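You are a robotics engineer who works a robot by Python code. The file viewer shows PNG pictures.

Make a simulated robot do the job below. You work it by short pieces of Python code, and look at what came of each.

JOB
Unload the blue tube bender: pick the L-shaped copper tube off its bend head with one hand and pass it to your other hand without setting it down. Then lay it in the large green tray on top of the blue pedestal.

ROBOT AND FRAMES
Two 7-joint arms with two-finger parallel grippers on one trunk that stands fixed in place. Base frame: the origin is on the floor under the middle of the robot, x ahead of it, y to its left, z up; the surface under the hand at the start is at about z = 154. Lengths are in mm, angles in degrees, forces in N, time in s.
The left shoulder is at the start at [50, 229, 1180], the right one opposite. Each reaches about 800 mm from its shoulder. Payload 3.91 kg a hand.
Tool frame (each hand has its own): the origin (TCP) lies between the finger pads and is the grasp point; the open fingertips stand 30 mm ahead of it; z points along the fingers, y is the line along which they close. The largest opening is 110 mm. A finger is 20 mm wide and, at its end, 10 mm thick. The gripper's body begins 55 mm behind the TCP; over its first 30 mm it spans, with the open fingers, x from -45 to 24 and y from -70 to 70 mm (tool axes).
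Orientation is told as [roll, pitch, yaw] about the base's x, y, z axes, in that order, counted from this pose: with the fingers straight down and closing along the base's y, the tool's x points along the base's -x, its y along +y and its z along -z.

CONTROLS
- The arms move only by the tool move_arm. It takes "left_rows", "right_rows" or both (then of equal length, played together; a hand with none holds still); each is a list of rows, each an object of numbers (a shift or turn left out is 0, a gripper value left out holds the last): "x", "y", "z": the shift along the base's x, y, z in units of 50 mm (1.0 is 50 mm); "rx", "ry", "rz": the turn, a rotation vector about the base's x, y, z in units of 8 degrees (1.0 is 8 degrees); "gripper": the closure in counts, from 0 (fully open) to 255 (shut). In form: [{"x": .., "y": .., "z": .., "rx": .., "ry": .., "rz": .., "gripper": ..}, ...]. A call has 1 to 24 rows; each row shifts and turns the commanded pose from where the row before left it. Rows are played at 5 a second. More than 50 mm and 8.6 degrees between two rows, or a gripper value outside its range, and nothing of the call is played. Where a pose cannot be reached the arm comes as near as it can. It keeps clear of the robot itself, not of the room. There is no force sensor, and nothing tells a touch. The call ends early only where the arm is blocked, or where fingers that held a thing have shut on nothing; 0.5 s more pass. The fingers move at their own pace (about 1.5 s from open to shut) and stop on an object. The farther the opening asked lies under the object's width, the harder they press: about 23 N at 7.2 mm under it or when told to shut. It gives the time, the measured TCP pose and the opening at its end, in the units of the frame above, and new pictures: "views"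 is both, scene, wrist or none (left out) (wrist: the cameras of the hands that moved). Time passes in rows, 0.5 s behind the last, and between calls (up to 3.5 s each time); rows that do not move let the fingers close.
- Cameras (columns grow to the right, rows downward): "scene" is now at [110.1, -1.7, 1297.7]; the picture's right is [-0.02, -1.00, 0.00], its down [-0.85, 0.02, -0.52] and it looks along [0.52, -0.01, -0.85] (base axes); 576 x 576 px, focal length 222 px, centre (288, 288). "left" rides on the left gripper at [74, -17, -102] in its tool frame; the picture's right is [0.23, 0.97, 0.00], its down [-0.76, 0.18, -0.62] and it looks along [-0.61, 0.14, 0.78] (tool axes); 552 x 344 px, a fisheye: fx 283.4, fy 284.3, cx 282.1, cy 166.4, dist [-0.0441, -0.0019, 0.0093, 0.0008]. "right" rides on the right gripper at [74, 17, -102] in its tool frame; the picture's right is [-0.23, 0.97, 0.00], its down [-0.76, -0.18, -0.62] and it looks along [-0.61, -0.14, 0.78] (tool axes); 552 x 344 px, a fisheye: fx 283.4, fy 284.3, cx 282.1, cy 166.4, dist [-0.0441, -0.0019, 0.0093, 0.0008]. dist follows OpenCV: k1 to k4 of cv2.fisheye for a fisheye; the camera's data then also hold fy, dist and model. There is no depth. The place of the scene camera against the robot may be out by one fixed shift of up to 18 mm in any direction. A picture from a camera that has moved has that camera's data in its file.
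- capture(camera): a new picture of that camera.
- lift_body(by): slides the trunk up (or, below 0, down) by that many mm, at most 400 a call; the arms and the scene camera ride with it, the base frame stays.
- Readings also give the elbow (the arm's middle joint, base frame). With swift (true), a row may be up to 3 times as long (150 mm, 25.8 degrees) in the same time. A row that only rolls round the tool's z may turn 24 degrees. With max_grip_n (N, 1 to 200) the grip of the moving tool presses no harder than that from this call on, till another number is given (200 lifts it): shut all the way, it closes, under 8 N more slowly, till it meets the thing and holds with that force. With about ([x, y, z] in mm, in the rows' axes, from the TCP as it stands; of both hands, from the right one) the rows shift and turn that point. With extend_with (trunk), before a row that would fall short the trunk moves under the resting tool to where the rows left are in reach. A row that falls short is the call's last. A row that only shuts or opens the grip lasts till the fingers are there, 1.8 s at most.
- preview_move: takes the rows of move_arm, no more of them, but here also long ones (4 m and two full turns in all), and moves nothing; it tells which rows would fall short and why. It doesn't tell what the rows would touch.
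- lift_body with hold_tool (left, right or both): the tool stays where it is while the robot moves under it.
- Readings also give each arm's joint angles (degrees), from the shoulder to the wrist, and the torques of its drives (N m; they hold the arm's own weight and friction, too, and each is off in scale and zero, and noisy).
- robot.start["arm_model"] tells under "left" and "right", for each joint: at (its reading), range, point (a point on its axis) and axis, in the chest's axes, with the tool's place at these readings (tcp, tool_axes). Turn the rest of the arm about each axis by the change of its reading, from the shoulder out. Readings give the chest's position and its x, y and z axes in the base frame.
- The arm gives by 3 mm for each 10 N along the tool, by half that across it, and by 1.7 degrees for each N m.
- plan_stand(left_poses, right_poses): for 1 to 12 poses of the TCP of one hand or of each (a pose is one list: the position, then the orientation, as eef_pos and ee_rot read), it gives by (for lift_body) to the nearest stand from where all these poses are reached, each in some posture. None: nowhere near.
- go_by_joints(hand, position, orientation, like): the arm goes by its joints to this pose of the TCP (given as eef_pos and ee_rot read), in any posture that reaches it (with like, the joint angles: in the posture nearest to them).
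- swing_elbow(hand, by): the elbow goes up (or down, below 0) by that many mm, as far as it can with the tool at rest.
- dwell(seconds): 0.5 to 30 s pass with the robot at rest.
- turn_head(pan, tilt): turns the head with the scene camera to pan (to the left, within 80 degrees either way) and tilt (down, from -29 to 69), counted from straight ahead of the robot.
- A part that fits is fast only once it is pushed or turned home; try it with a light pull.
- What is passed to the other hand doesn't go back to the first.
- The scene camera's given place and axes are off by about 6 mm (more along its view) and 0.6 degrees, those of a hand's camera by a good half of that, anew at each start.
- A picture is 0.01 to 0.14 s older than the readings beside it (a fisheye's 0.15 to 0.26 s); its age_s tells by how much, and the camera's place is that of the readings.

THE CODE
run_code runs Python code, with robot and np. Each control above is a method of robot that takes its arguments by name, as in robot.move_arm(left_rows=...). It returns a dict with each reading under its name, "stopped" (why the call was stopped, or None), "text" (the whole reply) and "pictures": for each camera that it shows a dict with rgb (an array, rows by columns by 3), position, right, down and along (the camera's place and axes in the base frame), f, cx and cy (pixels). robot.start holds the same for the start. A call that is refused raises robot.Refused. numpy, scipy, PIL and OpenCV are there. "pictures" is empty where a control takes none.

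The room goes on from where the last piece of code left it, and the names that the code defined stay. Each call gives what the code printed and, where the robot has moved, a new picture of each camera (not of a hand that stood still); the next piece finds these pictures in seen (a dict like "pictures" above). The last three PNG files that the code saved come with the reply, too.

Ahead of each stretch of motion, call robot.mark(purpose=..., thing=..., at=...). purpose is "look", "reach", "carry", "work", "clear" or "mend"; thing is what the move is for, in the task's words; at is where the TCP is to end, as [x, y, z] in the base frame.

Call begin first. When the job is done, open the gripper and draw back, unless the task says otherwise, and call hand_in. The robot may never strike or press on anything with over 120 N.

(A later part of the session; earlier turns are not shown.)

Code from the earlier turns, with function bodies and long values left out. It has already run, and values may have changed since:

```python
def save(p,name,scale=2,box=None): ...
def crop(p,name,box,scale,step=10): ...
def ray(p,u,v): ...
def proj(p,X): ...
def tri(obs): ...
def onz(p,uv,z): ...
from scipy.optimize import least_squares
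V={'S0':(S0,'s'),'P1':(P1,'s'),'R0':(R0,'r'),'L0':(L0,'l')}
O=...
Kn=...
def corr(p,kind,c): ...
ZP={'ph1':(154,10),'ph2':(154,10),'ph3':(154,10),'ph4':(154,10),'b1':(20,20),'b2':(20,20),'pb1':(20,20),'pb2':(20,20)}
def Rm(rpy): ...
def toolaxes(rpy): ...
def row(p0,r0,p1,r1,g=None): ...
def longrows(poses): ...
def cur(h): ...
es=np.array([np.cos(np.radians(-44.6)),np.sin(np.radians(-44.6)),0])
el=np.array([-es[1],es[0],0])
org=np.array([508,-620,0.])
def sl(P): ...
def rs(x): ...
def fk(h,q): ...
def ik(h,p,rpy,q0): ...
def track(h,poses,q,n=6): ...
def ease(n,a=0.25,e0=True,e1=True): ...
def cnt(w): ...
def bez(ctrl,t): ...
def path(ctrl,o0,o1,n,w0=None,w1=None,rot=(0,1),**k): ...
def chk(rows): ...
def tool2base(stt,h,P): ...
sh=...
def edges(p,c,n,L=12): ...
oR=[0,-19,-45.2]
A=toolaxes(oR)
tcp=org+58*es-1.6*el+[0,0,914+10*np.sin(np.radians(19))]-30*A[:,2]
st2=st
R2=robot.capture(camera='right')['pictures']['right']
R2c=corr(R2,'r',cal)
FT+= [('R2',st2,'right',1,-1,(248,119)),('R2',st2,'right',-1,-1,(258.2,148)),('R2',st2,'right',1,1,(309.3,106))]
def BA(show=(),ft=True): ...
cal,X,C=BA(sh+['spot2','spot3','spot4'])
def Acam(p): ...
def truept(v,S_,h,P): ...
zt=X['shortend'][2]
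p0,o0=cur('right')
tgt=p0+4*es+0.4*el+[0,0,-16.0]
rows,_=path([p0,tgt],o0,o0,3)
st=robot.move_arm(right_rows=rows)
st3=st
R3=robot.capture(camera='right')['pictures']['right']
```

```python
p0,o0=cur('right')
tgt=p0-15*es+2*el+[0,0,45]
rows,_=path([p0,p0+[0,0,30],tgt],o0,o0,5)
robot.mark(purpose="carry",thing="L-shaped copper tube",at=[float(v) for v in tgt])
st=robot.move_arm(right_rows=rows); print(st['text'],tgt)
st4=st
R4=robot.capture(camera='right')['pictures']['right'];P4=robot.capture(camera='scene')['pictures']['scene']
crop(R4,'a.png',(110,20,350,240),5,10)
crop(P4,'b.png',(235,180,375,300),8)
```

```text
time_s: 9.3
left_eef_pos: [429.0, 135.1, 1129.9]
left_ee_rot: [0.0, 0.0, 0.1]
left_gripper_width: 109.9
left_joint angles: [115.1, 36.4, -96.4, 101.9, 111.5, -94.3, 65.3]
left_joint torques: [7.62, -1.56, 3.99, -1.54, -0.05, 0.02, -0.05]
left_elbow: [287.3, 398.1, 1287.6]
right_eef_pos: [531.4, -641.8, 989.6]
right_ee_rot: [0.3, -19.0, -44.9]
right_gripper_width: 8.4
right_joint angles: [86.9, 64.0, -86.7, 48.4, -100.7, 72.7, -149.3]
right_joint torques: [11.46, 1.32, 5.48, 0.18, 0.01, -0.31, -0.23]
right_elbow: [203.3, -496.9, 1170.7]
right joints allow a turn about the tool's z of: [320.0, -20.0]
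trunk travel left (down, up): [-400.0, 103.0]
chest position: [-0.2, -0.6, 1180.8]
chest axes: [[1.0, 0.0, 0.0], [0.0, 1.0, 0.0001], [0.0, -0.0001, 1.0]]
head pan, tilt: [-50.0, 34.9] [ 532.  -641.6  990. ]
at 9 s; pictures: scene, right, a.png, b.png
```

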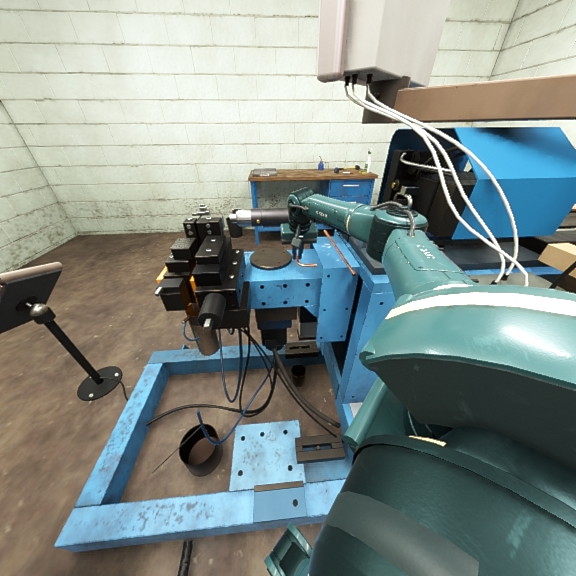

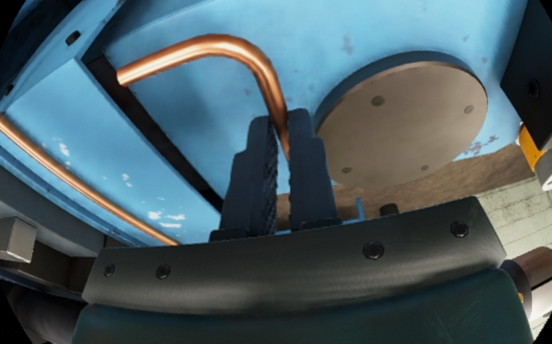

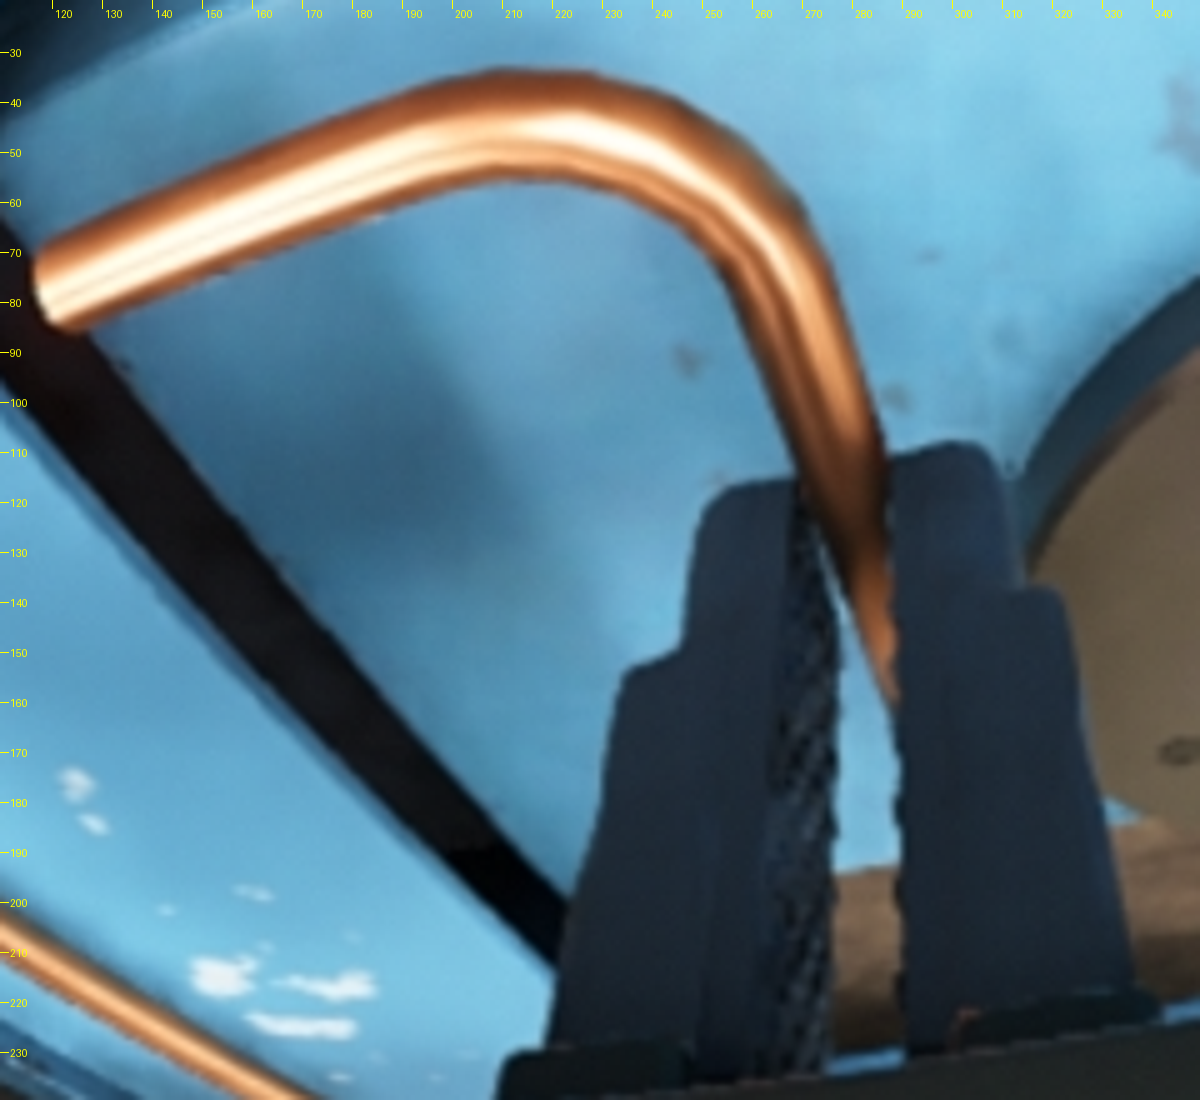

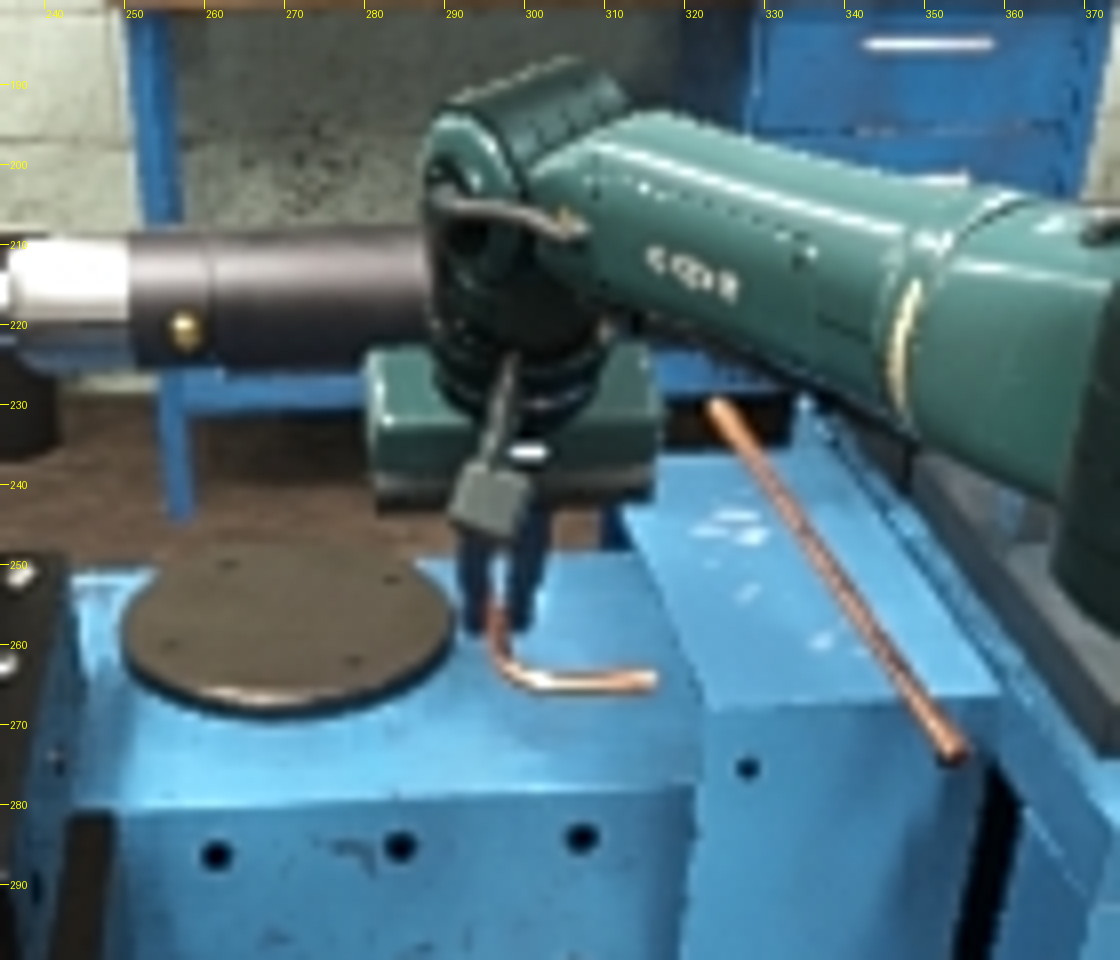

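```python
A3=toolaxes(st3['right_ee_rot']); p3=np.array(st3['right_eef_pos'])
tube_w=[org+s_*es+l_*el+[0,0,918.5] for s_,l_ in [(-4.5,-60.5),(-4.5,-20),(1.4,-5.9),(15,0),(60,0),(100,0),(140,0),(186,0)]]
tube_t=np.array([A3.T@(P-p3) for P in tube_w]); print(tube_t)
boxes={'feed':((112,169),(-900,250),(1048,1105)),'blk':((-160,100),(185,350),(800,992)),'die':((-130,60),(235,470),(900,1065)),'die2':((30,200),(235,470),(900,1150)),'clampcyl':((-280,-150),(215,290),(915,995)),'step':((-32,240),(-200,-75),(600,961)),'straight':((-90,300),(-170,-150),(958,975)),'top':((-20,210),(-75,190),(780,914))}
def clr(P):
    q=sl(P); return {k:np.linalg.norm([max(b[i][0]-q[i],0,q[i]-b[i][1]) for i in range(3)]) for k,b in boxes.items()}
psi=55
p0,o0=cur('right'); oH=[0.3,-19,psi]; pH=np.array([410,-50,1070.])
rowsR,posesR=path([p0,p0-150*es+[0,0,70],[370,-420,1150],[370,-200,1100],pH],o0,oH,22,rot=(0.1,1)); chk(rowsR)
q=np.array(st['right_joint angles'])
for p,o_ in posesR:
    A=toolaxes(o_); cs=[clr(p+A@t) for t in tube_t]; m={k:min(c[k] for c in cs) for k in boxes}; k=sorted(m,key=m.get)[:2]
    q,e=ik('right',p,o_,q)
    print(p,o_,[(a,int(m[a])) for a in k],q,fk('right',q)[2][3])
d=np.array([np.cos(np.radians(psi)),np.sin(np.radians(psi)),0])
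AH=toolaxes(oH); G=pH+AH@(A3.T@(org+138*es+[0,0,918.5]-p3))
oL=[0,-10,psi-180]; AL=toolaxes(oL)
tcpL=G-25.5*AL[:,2]; preL=tcpL-55*AL[:,2]+25*d
print(G,tcpL,preL)
pl,ol=cur('left')
rowsL,posesL=path([pl,[510,150,1130],preL],ol,oL,22,110,40); chk(rowsL)
print(robot.preview_move(right_rows=rowsR,left_rows=rowsL)['text'])
print(robot.preview_move(right_rows=rowsR+[{'x':0}],left_rows=rowsL+longrows([(preL,oL),(tcpL,oL)]))['text'])
```

```text
[[  57.4  -60.2    7.8]
 [  57.6  -19.7    8. ]
 [  52.    -5.6   10. ]
 [  39.2    0.4   14.5]
 [  -3.3    0.4   29.2]
 [ -41.1    0.5   42.3]
 [ -78.9    0.6   55.4]
 [-122.4    0.7   70.4]]
22 rows; max mm 39.7 max deg 6.7
[ 531.4 -641.8  989.6] [  0.3 -19.  -44.9] [('step', 16), ('top', 48)] [  86.7   64.1  -86.7   48.6 -100.6   72.7 -149.2] [ 203.2 -499.5 1173.5]
[ 529.1 -639.5  991.1] [  0.3 -19.  -44.9] [('step', 16), ('top', 50)] [  86.9   64.9  -86.8   50.3 -100.9   73.  -148.3] [ 199.4 -501.7 1174.1]
[ 522.2 -632.5  995.8] [  0.3 -19.  -44.9] [('step', 18), ('top', 55)] [  87.4   67.2  -86.9   55.1 -101.6   74.  -145.8] [ 188.5 -507.4 1175.9]
[ 511.  -620.7 1003.7] [  0.3 -19.  -44.9] [('step', 29), ('top', 62)] [  88.2   70.4  -86.8   62.1 -102.5   75.7 -142.1] [ 172.6 -514.8 1178.4]
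[ 496.  -603.7 1014.9] [  0.3 -19.  -44.9] [('step', 51), ('feed', 59)] [  89.4   74.2  -86.5   70.6 -103.6   78.2 -137.7] [ 153.7 -522.2 1181.2]
[ 478.  -580.9 1029.4] [  0.3 -19.  -40.8] [('feed', 50), ('step', 78)] [  90.7   78.5  -85.7   80.1 -103.3   80.7 -137.3] [ 131.2 -529.3 1183.6]
[ 457.8 -551.2 1046.5] [  0.3 -19.  -34. ] [('feed', 66), ('top', 105)] [  92.3   82.7  -84.4   89.8 -102.    83.2 -139. ] [ 108.7 -534.5 1185.4]
[ 440.  -519.4 1062.2] [  0.3 -19.  -27.3] [('feed', 99), ('top', 121)] [  93.8   85.7  -83.1   98.2 -100.1   85.7 -140.7] [  92.7 -537.1 1186.4]
[ 424.7 -485.4 1076. ] [  0.3 -19.  -20.6] [('blk', 107), ('top', 135)] [  95.2   87.4  -81.7  105.4  -97.7   87.9 -142. ] [  83.2 -538.3 1187.1]
[ 412.  -449.5 1087.2] [  0.3 -19.  -13.9] [('blk', 90), ('die', 109)] [  96.5   87.9  -80.4  111.7  -95.2   89.6 -142.9] [  80.5 -538.5 1188. ]
[ 401.8 -412.  1095.7] [  0.3 -19.   -7.2] [('die', 76), ('blk', 81)] [  97.6   87.   -79.3  117.1  -92.5   90.8 -143.2] [  84.7 -538.  1189.5]
[ 394.3 -373.4 1101.2] [  0.3 -19.   -0.5] [('die', 49), ('blk', 82)] [  98.5   84.9  -78.5  121.6  -90.1   91.3 -142.9] [  95.7 -536.5 1192. ]
[ 389.1 -334.1 1104. ] [  0.3 -19.    6.2] [('die', 70), ('clampcyl', 82)] [  99.    81.5  -78.   125.1  -88.2   91.1 -142.4] [ 113.3 -533.2 1195.4]
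[ 386.  -294.5 1104.3] [  0.3 -19.   12.9] [('clampcyl', 82), ('die', 112)] [  99.2   77.   -77.7  127.6  -86.8   90.4 -141.7] [ 136.8 -527.1 1199.5]
[ 385.  -254.8 1102.3] [  0.3 -19.   19.6] [('clampcyl', 81), ('blk', 150)] [  99.    71.5  -77.8  129.   -86.2   89.2 -141.3] [ 164.8 -517.2 1203.7]
[ 385.9 -215.3 1098.6] [  0.3 -19.   26.3] [('clampcyl', 98), ('blk', 184)] [  98.5   65.1  -78.2  129.2  -86.4   87.7 -141.3] [ 195.7 -502.5 1207.2]
[ 388.5 -176.  1093.3] [  0.3 -19.   33. ] [('clampcyl', 109), ('blk', 204)] [  97.8   58.3  -78.8  128.3  -87.1   86.2 -142.1] [ 227.2 -482.9 1209.4]
[ 392.9 -137.  1086.9] [  0.3 -19.   39.8] [('clampcyl', 108), ('blk', 217)] [  96.9   51.2  -79.6  126.   -88.1   84.5 -144. ] [ 257.3 -458.9 1209.8]
[ 397.8 -105.4 1081. ] [  0.3 -19.   45.2] [('clampcyl', 116), ('blk', 228)] [  96.    45.4  -80.4  123.2  -89.    83.2 -146.4] [ 279.8 -436.4 1208.9]
[ 402.6  -81.  1076.2] [  0.3 -19.   49.5] [('clampcyl', 122), ('blk', 236)] [  95.4   40.9  -81.   120.5  -89.6   82.2 -149. ] [ 295.6 -417.6 1207.4]
[ 406.5  -63.8 1072.8] [  0.3 -19.   52.6] [('clampcyl', 127), ('blk', 242)] [  94.9   37.7  -81.4  118.2  -89.9   81.5 -151.2] [ 305.9 -403.5 1206. ]
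[ 409.1  -53.4 1070.7] [  0.3 -19.   54.4] [('clampcyl', 130), ('blk', 246)] [  94.6   35.8  -81.6  116.7  -90.1   81.1 -152.7] [ 311.7 -394.9 1205. ]
[ 410.  -50. 1070.] [  0.3 -19.   55. ] [('clampcyl', 131), ('blk', 247)] [  94.5   35.2  -81.7  116.2  -90.1   81.  -153.2] [ 313.5 -391.9 1204.7]
[ 461.3   24.7 1043.3] [ 463.8   28.4 1068.5] [ 483.6   56.7 1122.6]
22 rows; max mm 7.7 max deg 7.6
every row is in reach
every row is in reach
at 9 s; pictures: scene
```

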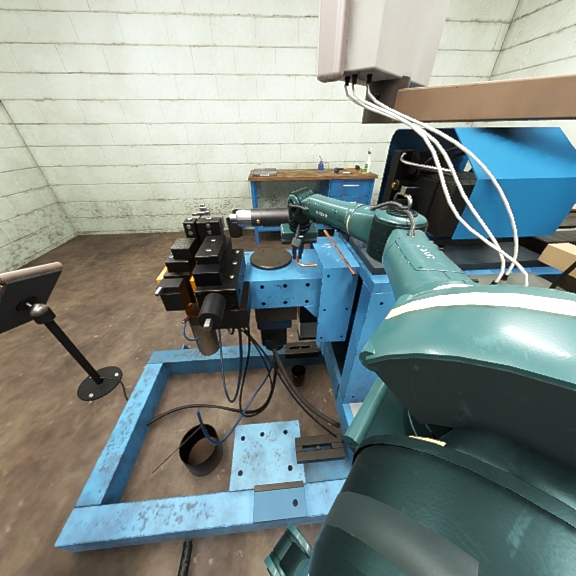

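```python
pts_=[sl(onz(C['S0'],(466,139),1054)),sl(onz(C['S0'],(439,130),1054)),sl(tri([(C['S0'],(451,162)),(C['P1'],(219,272))])[0])]
print(pts_)
ok=all(p_[0]>-145 and p_[1]>215 and p_[2]<1070 for p_ in pts_)
if ok:
    robot.mark(purpose="carry",thing="L-shaped copper tube, to the other hand",at=[float(v) for v in pH])
    st=robot.move_arm(right_rows=rowsR,left_rows=rowsL); print(st['text'])
    if st['stopped'] is None:
        robot.mark(purpose="look",thing="L-shaped copper tube and green tray",at=[float(v) for v in preL])
        st=robot.turn_head(pan=22,tilt=40)
        st5=st; P5=st['pictures']['scene']
        L5=robot.capture(camera='left')['pictures']['left'];R5=robot.capture(camera='right')['pictures']['right']
        crop(P5,'a.png',(0,100,576,476),2.4,20)
        crop(L5,'b.png',(0,0,552,344),2.5,20)
        crop(R5,'c.png',(0,0,552,344),2.5,20)
```

```text
[array([-102.7,  238.8, 1054. ]), array([-103.6,  295.2, 1054. ]), array([-124.5,  236.4, 1015.7])]
time_s: 14.1
left_eef_pos: [485.9, 54.1, 1122.0]
left_ee_rot: [-0.2, -9.7, -125.2]
left_gripper_width: 38.9
left_joint angles: [101.8, 21.2, -83.7, 79.2, 108.1, -98.3, -64.0]
left_joint torques: [9.44, -0.52, 3.83, -1.07, 0.08, 0.13, -0.01]
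left_elbow: [341.1, 322.2, 1240.5]
right_eef_pos: [410.9, -50.7, 1069.3]
right_ee_rot: [0.2, -19.1, 55.0]
right_gripper_width: 8.4
right_joint angles: [95.7, 35.5, -83.1, 116.0, -89.6, 79.9, -153.5]
right_joint torques: [12.52, -0.06, 6.66, -0.61, -0.19, -0.19, -0.18]
right_elbow: [312.3, -392.3, 1206.6]
left joints allow a turn about the tool's z of: [110.0, -260.0]
right joints allow a turn about the tool's z of: [320.0, -10.0]
trunk travel left (down, up): [-400.0, 103.0]
chest position: [-0.1, -0.4, 1180.7]
chest axes: [[1.0, 0.0, -0.0001], [0.0, 1.0, -0.0001], [0.0001, 0.0001, 1.0]]
head pan, tilt: [-50.0, 34.9]
at 16 s; pictures: scene, right, left, a.png, b.png, c.png
```

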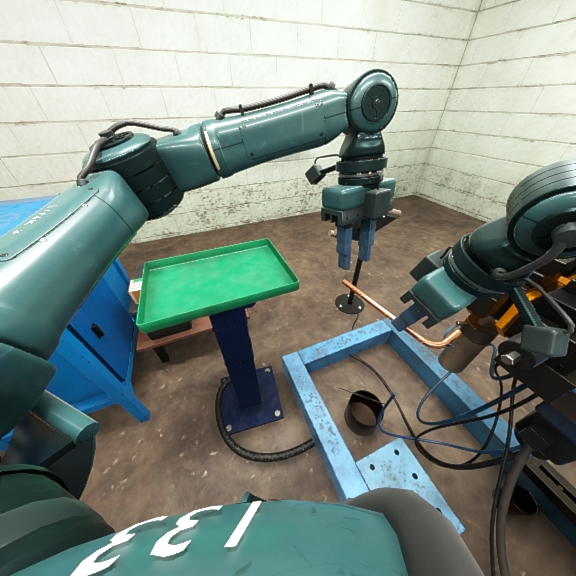

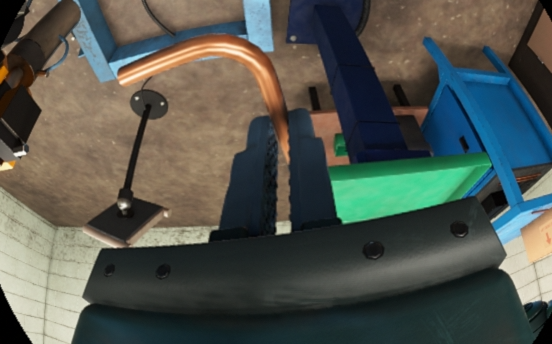

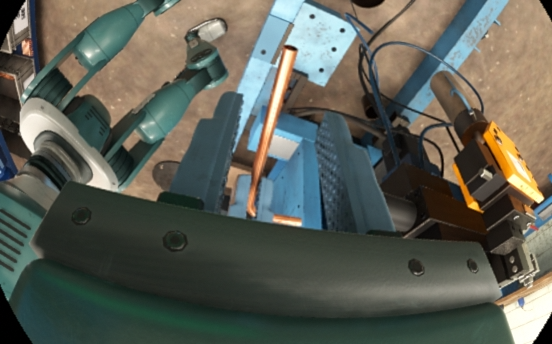

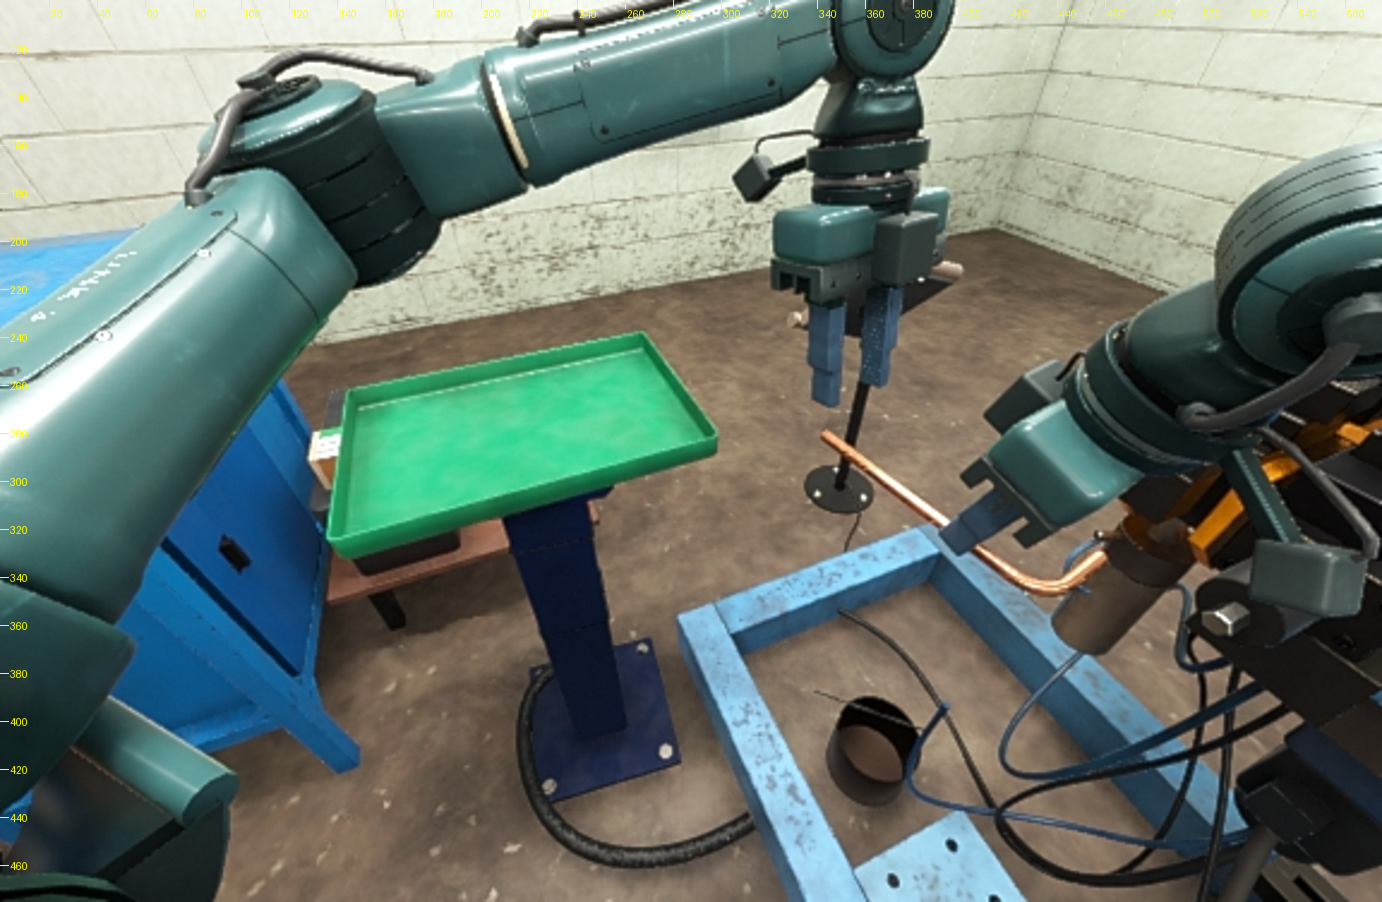

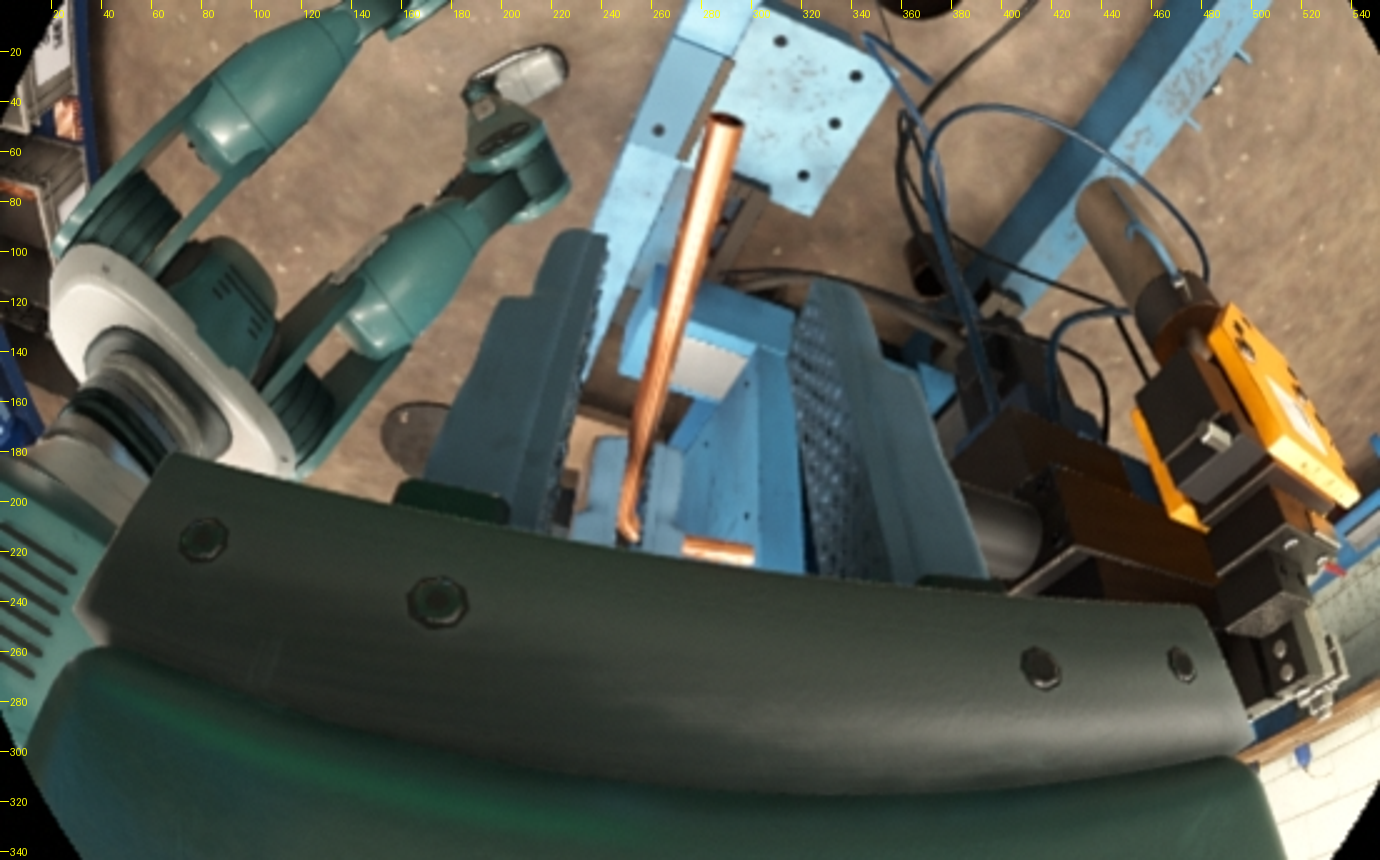

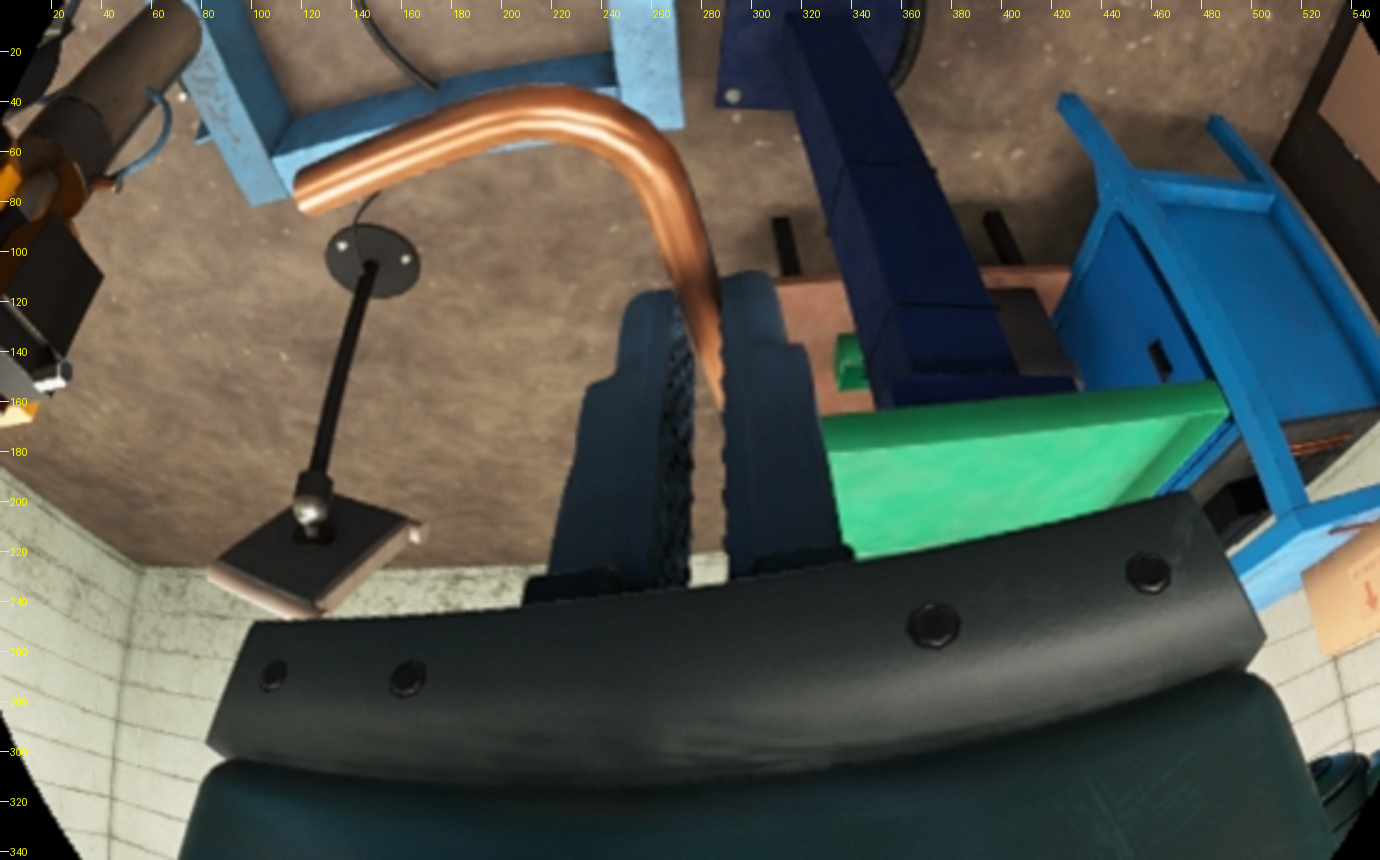

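```python
L5c=corr(L5,'l',cal);P5c=corr(P5,'s',cal)
for t in tube_t:
    P=tool2base(st5,'right',t); print(P,proj(L5c,P),proj(P5c,P))
for h,P in (('left',[0,-25,30]),('left',[0,25,30]),('right',[0,9,30]),('right',[10,14,30]),('right',[-10,14,30])): print(h,P,proj(P5c,tool2base(st5,h,P)),proj(L5c,tool2base(st5,h,P)))
crop(L5,'a.png',(205,35,355,235),6,10)
crop(P5,'b.png',(320,240,480,360),8,10)
crop(P5,'c.png',(125,230,310,345),7,10)
```

```text
[ 430.6 -127.8 1042.8] [300.7 224.8] [460.8 333. ]
[ 397.3 -104.7 1042.7] [264.7 219.4] [446.5 345.2]
[ 389.1  -91.8 1042.7] [252.7 214.6] [437.2 346.9]
[ 392.   -77.2 1042.7] [248.8 206.9] [426.  342.2]
[ 417.7  -40.3 1042.7] [255.2 180.1] [399.7 322.8]
[ 440.6   -7.5 1042.7] [262.7 149.2] [379.6 307.9]
[ 463.4   25.4 1042.7] [272.7 109.7] [362.  294.9]
[ 489.7   63.1 1042.7] [287.9  52.1] [344.3 281.9]
left [0, -25, 30] [345.  268.6] [232.8 111.3]
left [0, 25, 30] [365. 260.] [329.9 131.1]
right [0, 9, 30] [397.5 327. ] [245.6 178.8]
right [10, 14, 30] [400.  333.6] [239.6 181.4]
right [-10, 14, 30] [391.1 323.1] [240.9 174.1]
at 16 s; pictures: a.png, b.png, c.png
```

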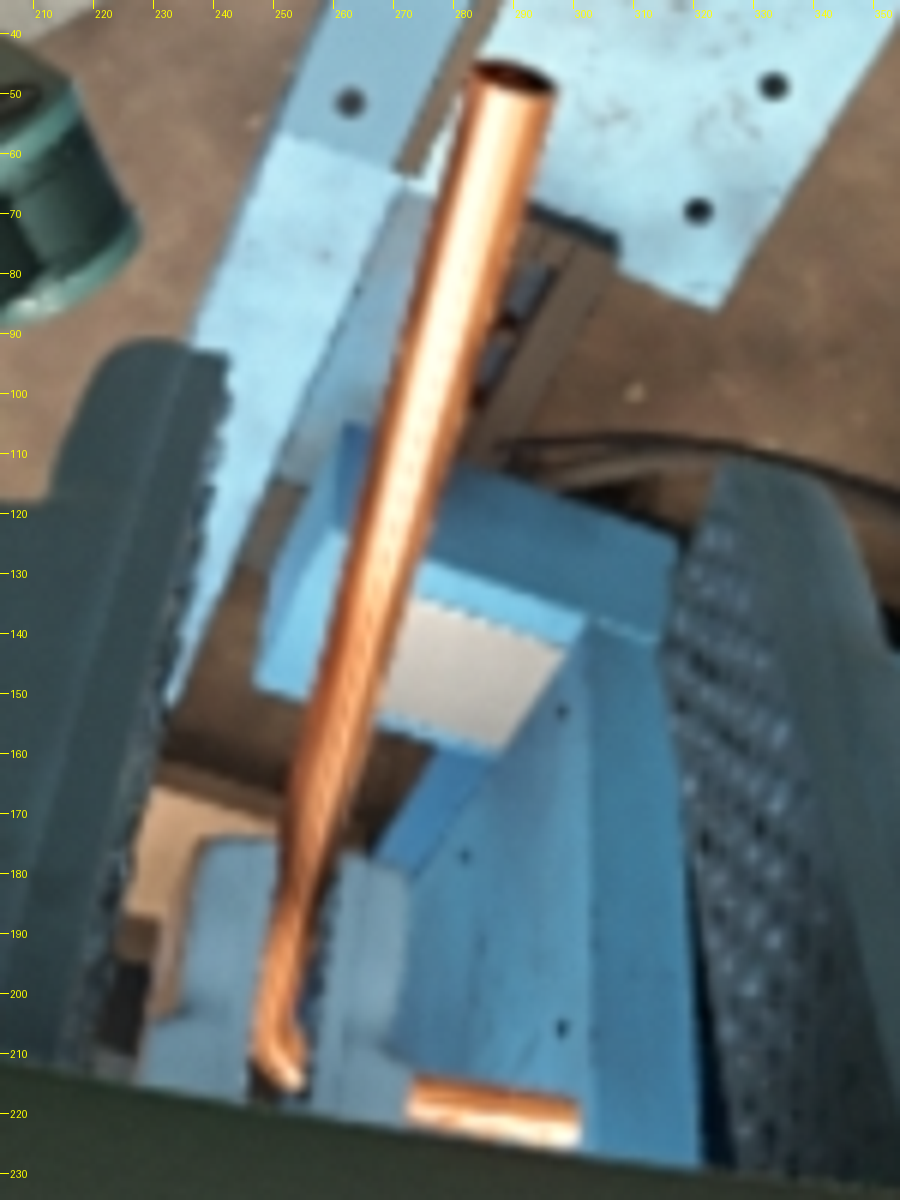

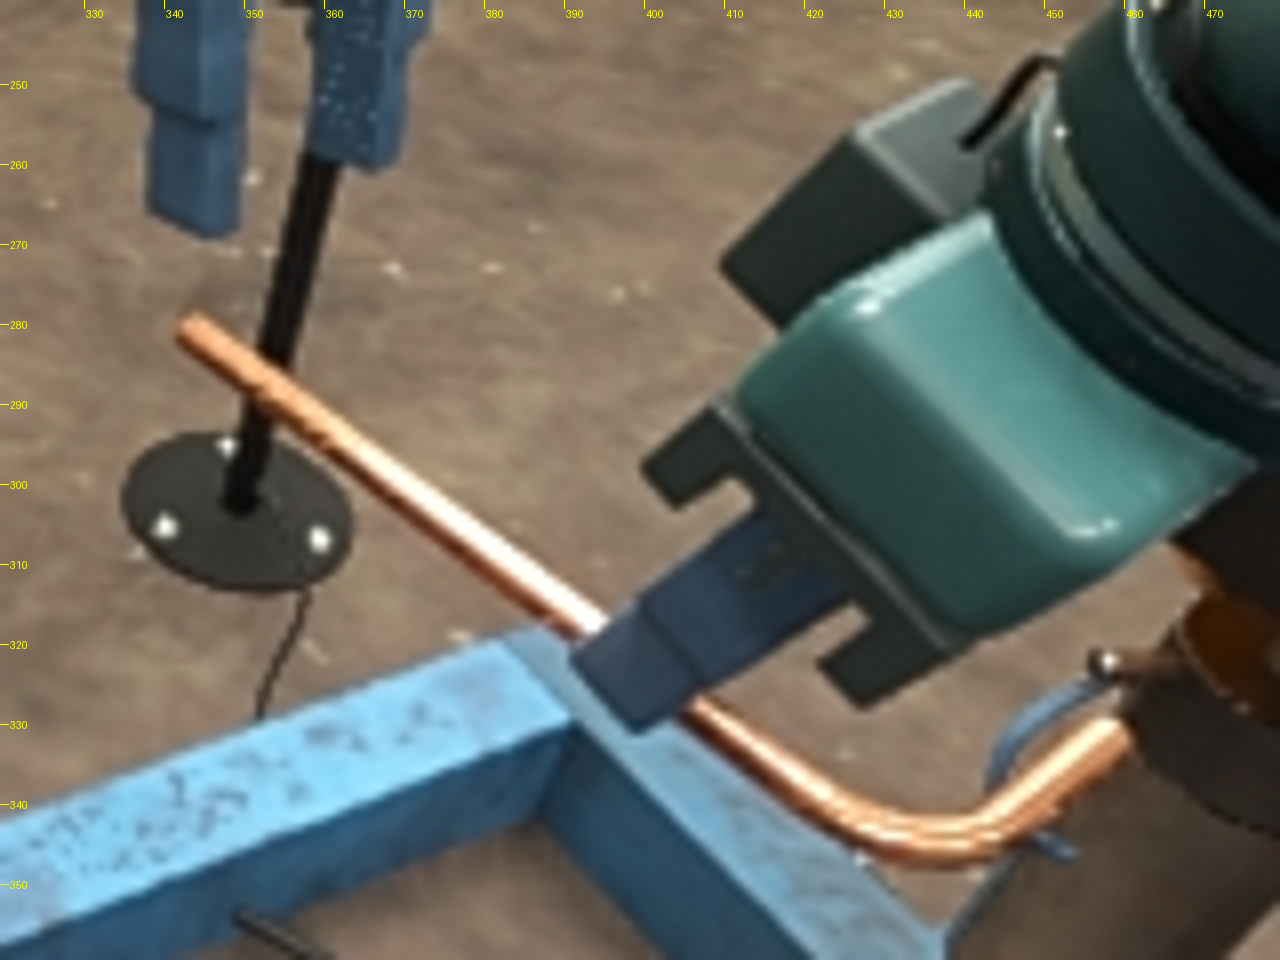

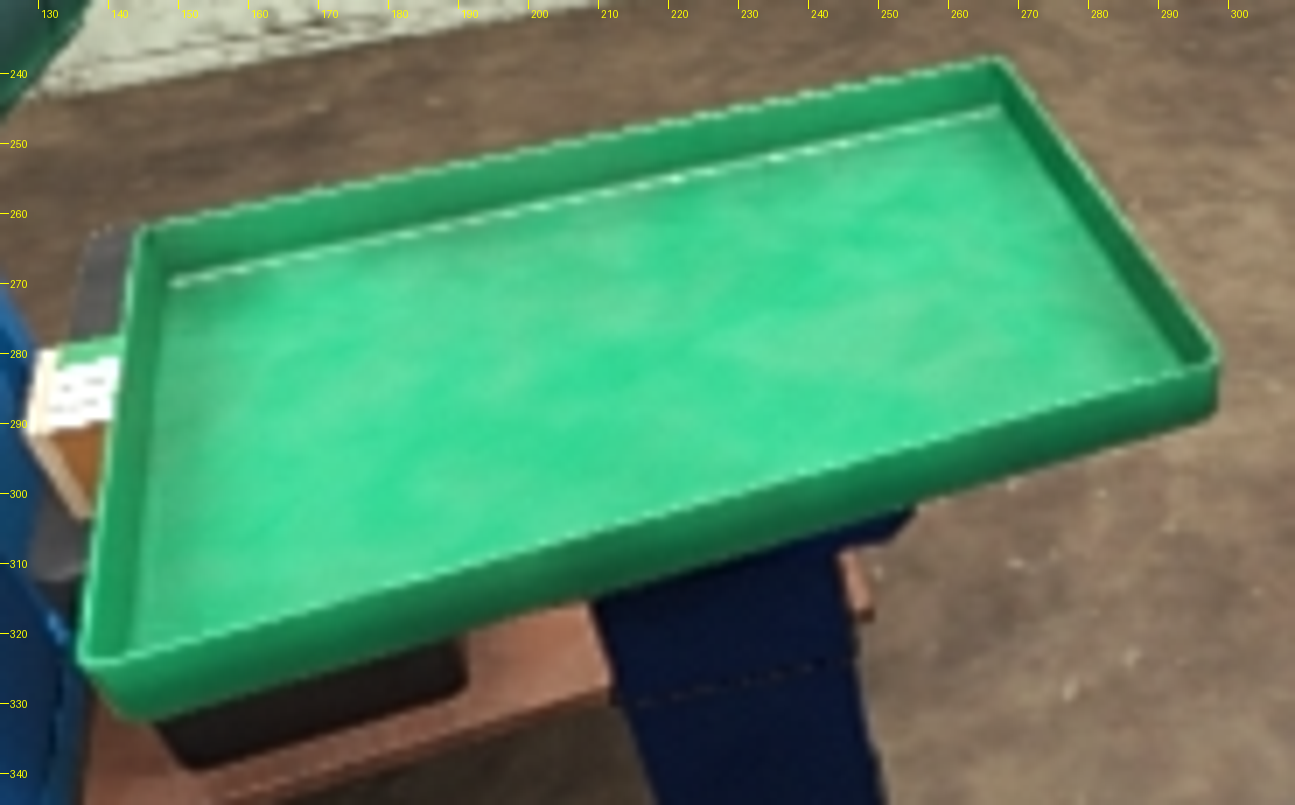

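```python
print(tri([(L5c,(289.7,47.3)),(P5c,(343.7,281.5))]))
G=tool2base(st5,'right',A3.T@(org+136*es+[0,0,918.5]-p3))
oL=[0,-10,-125.0]; AL=toolaxes(oL)
tcpL=G-25.0*AL[:,2]
pl,ol=cur('left')
rows,poses=path([pl,tcpL-30*AL[:,2],tcpL],ol,oL,6,39,28); chk(rows)
robot.mark(purpose="reach",thing="L-shaped copper tube in the right hand",at=[float(v) for v in tcpL])
st=robot.move_arm(left_rows=rows); print(st['text'],tcpL)
st6=st
L6=robot.capture(camera='left')['pictures']['left'];P6=robot.capture(camera='scene')['pictures']['scene']
crop(L6,'a.png',(205,0,355,235),5,10)
crop(P6,'b.png',(320,200,480,360),7,10)
L6c=corr(L6,'l',cal)
for t in tube_t:
    P=tool2base(st6,'right',t); print(P,proj(L6c,P),toolaxes(st6['left_ee_rot']).T@(P-st6['left_eef_pos']))
```

```text
(array([ 491.8,   65. , 1041.5]), [array([0.3, 0.4]), array([-0.2,  0. ])])
6 rows; max mm 14.4 max deg 0.1
time_s: 17.5
left_eef_pos: [463.2, 27.1, 1067.7]
left_ee_rot: [0.0, -10.4, -124.6]
left_gripper_width: 28.1
left_joint angles: [97.4, 20.7, -86.9, 86.5, 105.4, -90.6, -57.9]
left_joint torques: [9.0, -0.56, 4.12, -0.71, 0.06, 0.1, -0.03]
left_elbow: [347.1, 322.4, 1217.9]
right_eef_pos: [410.8, -51.0, 1069.2]
right_ee_rot: [0.2, -19.1, 55.0]
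right_gripper_width: 8.4
right_joint angles: [95.7, 35.5, -83.1, 116.1, -89.7, 79.8, -153.4]
right_joint torques: [12.35, 0.7, 6.9, -0.78, -0.14, -0.28, -0.14]
right_elbow: [312.3, -392.3, 1206.6]
left joints allow a turn about the tool's z of: [110.0, -260.0]
trunk travel left (down, up): [-400.0, 103.0]
chest position: [-0.2, -0.5, 1181.0]
chest axes: [[1.0, 0.0, -0.0001], [0.0, 1.0, 0.0], [0.0001, 0.0, 1.0]]
head pan, tilt: [21.9, 39.9] [ 463.6   25.6 1067.3]
[ 430.5 -127.8 1042.8] [312.8 256.6] [-139.2   61.    50.9]
[ 397.2 -104.7 1042.7] [269.1 251.3] [-139.    20.5   50.9]
[ 389.   -91.8 1042.7] [254.2 246.3] [-133.2    6.4   49.8]
[ 391.9  -77.2 1042.7] [249.5 238.6] [-119.8    0.6   47.4]
[ 417.6  -40.3 1042.7] [258.2 210.4] [-75.5   0.8  39.3]
[ 440.5   -7.5 1042.7] [269.5 174.1] [-36.2   0.9  32.1]
[ 463.3   25.4 1042.7] [286.3 121.1] [ 3.2  1.1 24.8]
[ 489.6   63.1 1042.7] [314.9  32.7] [48.4  1.3 16.5]
at 18 s; pictures: scene, left, a.png, b.png
```

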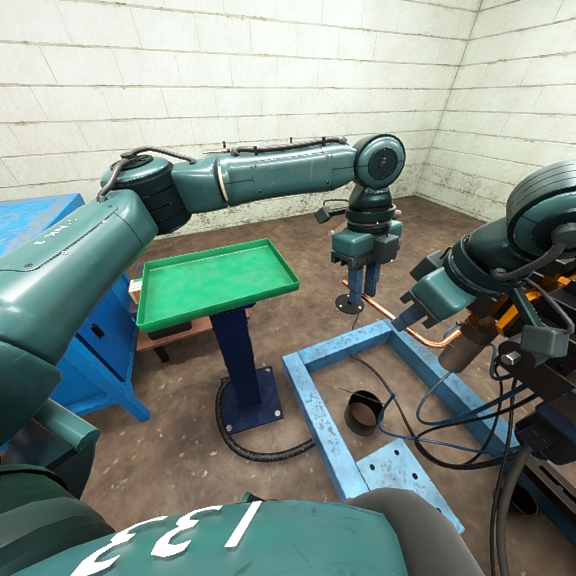

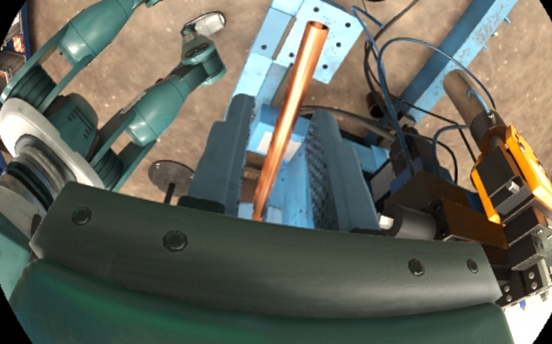

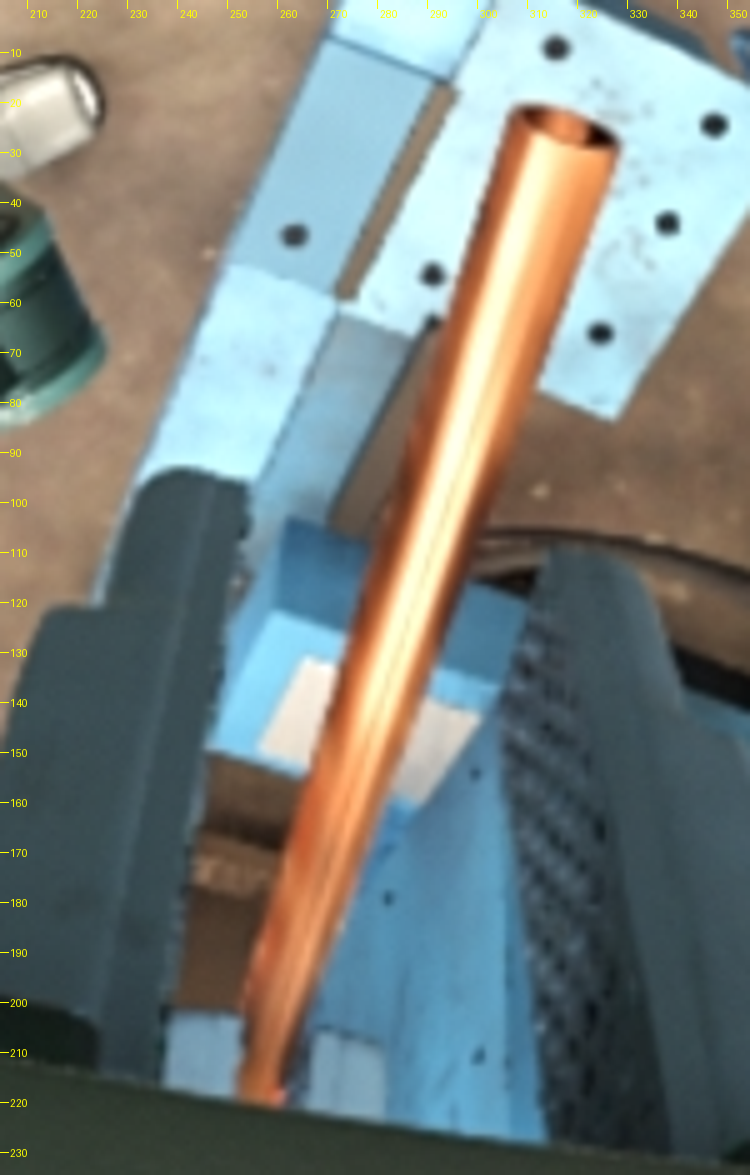

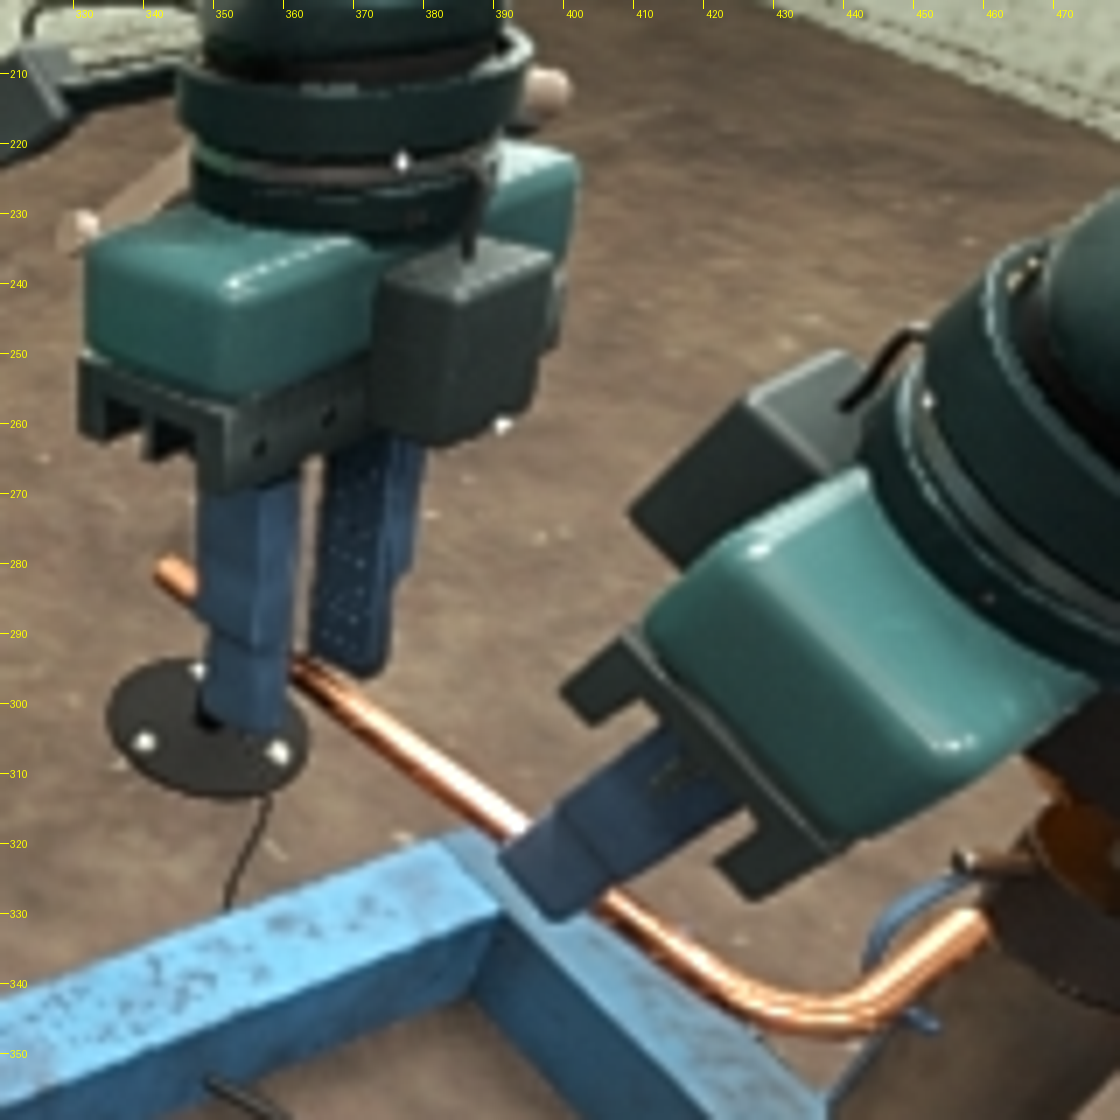

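```python
for P in ([9.7,-15.3,29.5],[9.7,15.3,29.5]): print(proj(L6c,tool2base(st6,'left',P)))
pl,ol=cur('left'); AL=toolaxes(ol)
tgt=pl+1.5*AL[:,1]+[0,0,-0.7]
robot.mark(purpose="reach",thing="L-shaped copper tube in the right hand",at=[float(v) for v in tgt])
st=robot.move_arm(left_rows=[row(pl,Rm(ol),tgt,Rm(ol)),dict(gripper=255)]); print(st['text'])
st7=st
L7=robot.capture(camera='left')['pictures']['left'];P7=robot.capture(camera='scene')['pictures']['scene'];R7=robot.capture(camera='right')['pictures']['right']
crop(L7,'a.png',(205,0,355,235),5,10)
crop(P7,'b.png',(320,200,480,360),7,10)
crop(R7,'c.png',(110,20,350,240),4,10)
```

```text
[255.2  97.8]
[318.1 110.9]
time_s: 18.4
left_eef_pos: [463.7, 25.8, 1066.1]
left_ee_rot: [0.0, -10.4, -124.6]
left_gripper_width: 8.2
left_joint angles: [97.3, 20.4, -86.9, 86.0, 105.3, -90.6, -58.1]
left_joint torques: [9.0, 0.11, 4.16, -0.72, 0.23, -0.01, 0.0]
left_elbow: [344.2, 319.7, 1220.6]
right_eef_pos: [410.6, -50.9, 1069.2]
right_ee_rot: [0.1, -19.1, 55.1]
right_gripper_width: 8.4
right_joint angles: [95.6, 35.6, -83.1, 116.1, -89.6, 79.8, -153.5]
right_joint torques: [12.11, 1.34, 6.93, -1.24, -0.21, -0.19, -0.11]
right_elbow: [312.3, -392.3, 1206.6]
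left joints allow a turn about the tool's z of: [110.0, -260.0]
trunk travel left (down, up): [-400.0, 103.0]
chest position: [-0.2, -0.5, 1181.0]
chest axes: [[1.0, 0.0, -0.0001], [0.0, 1.0, 0.0], [0.0001, 0.0, 1.0]]
head pan, tilt: [21.9, 39.9]
at 18 s; pictures: scene, left, a.png, b.png, c.png
```

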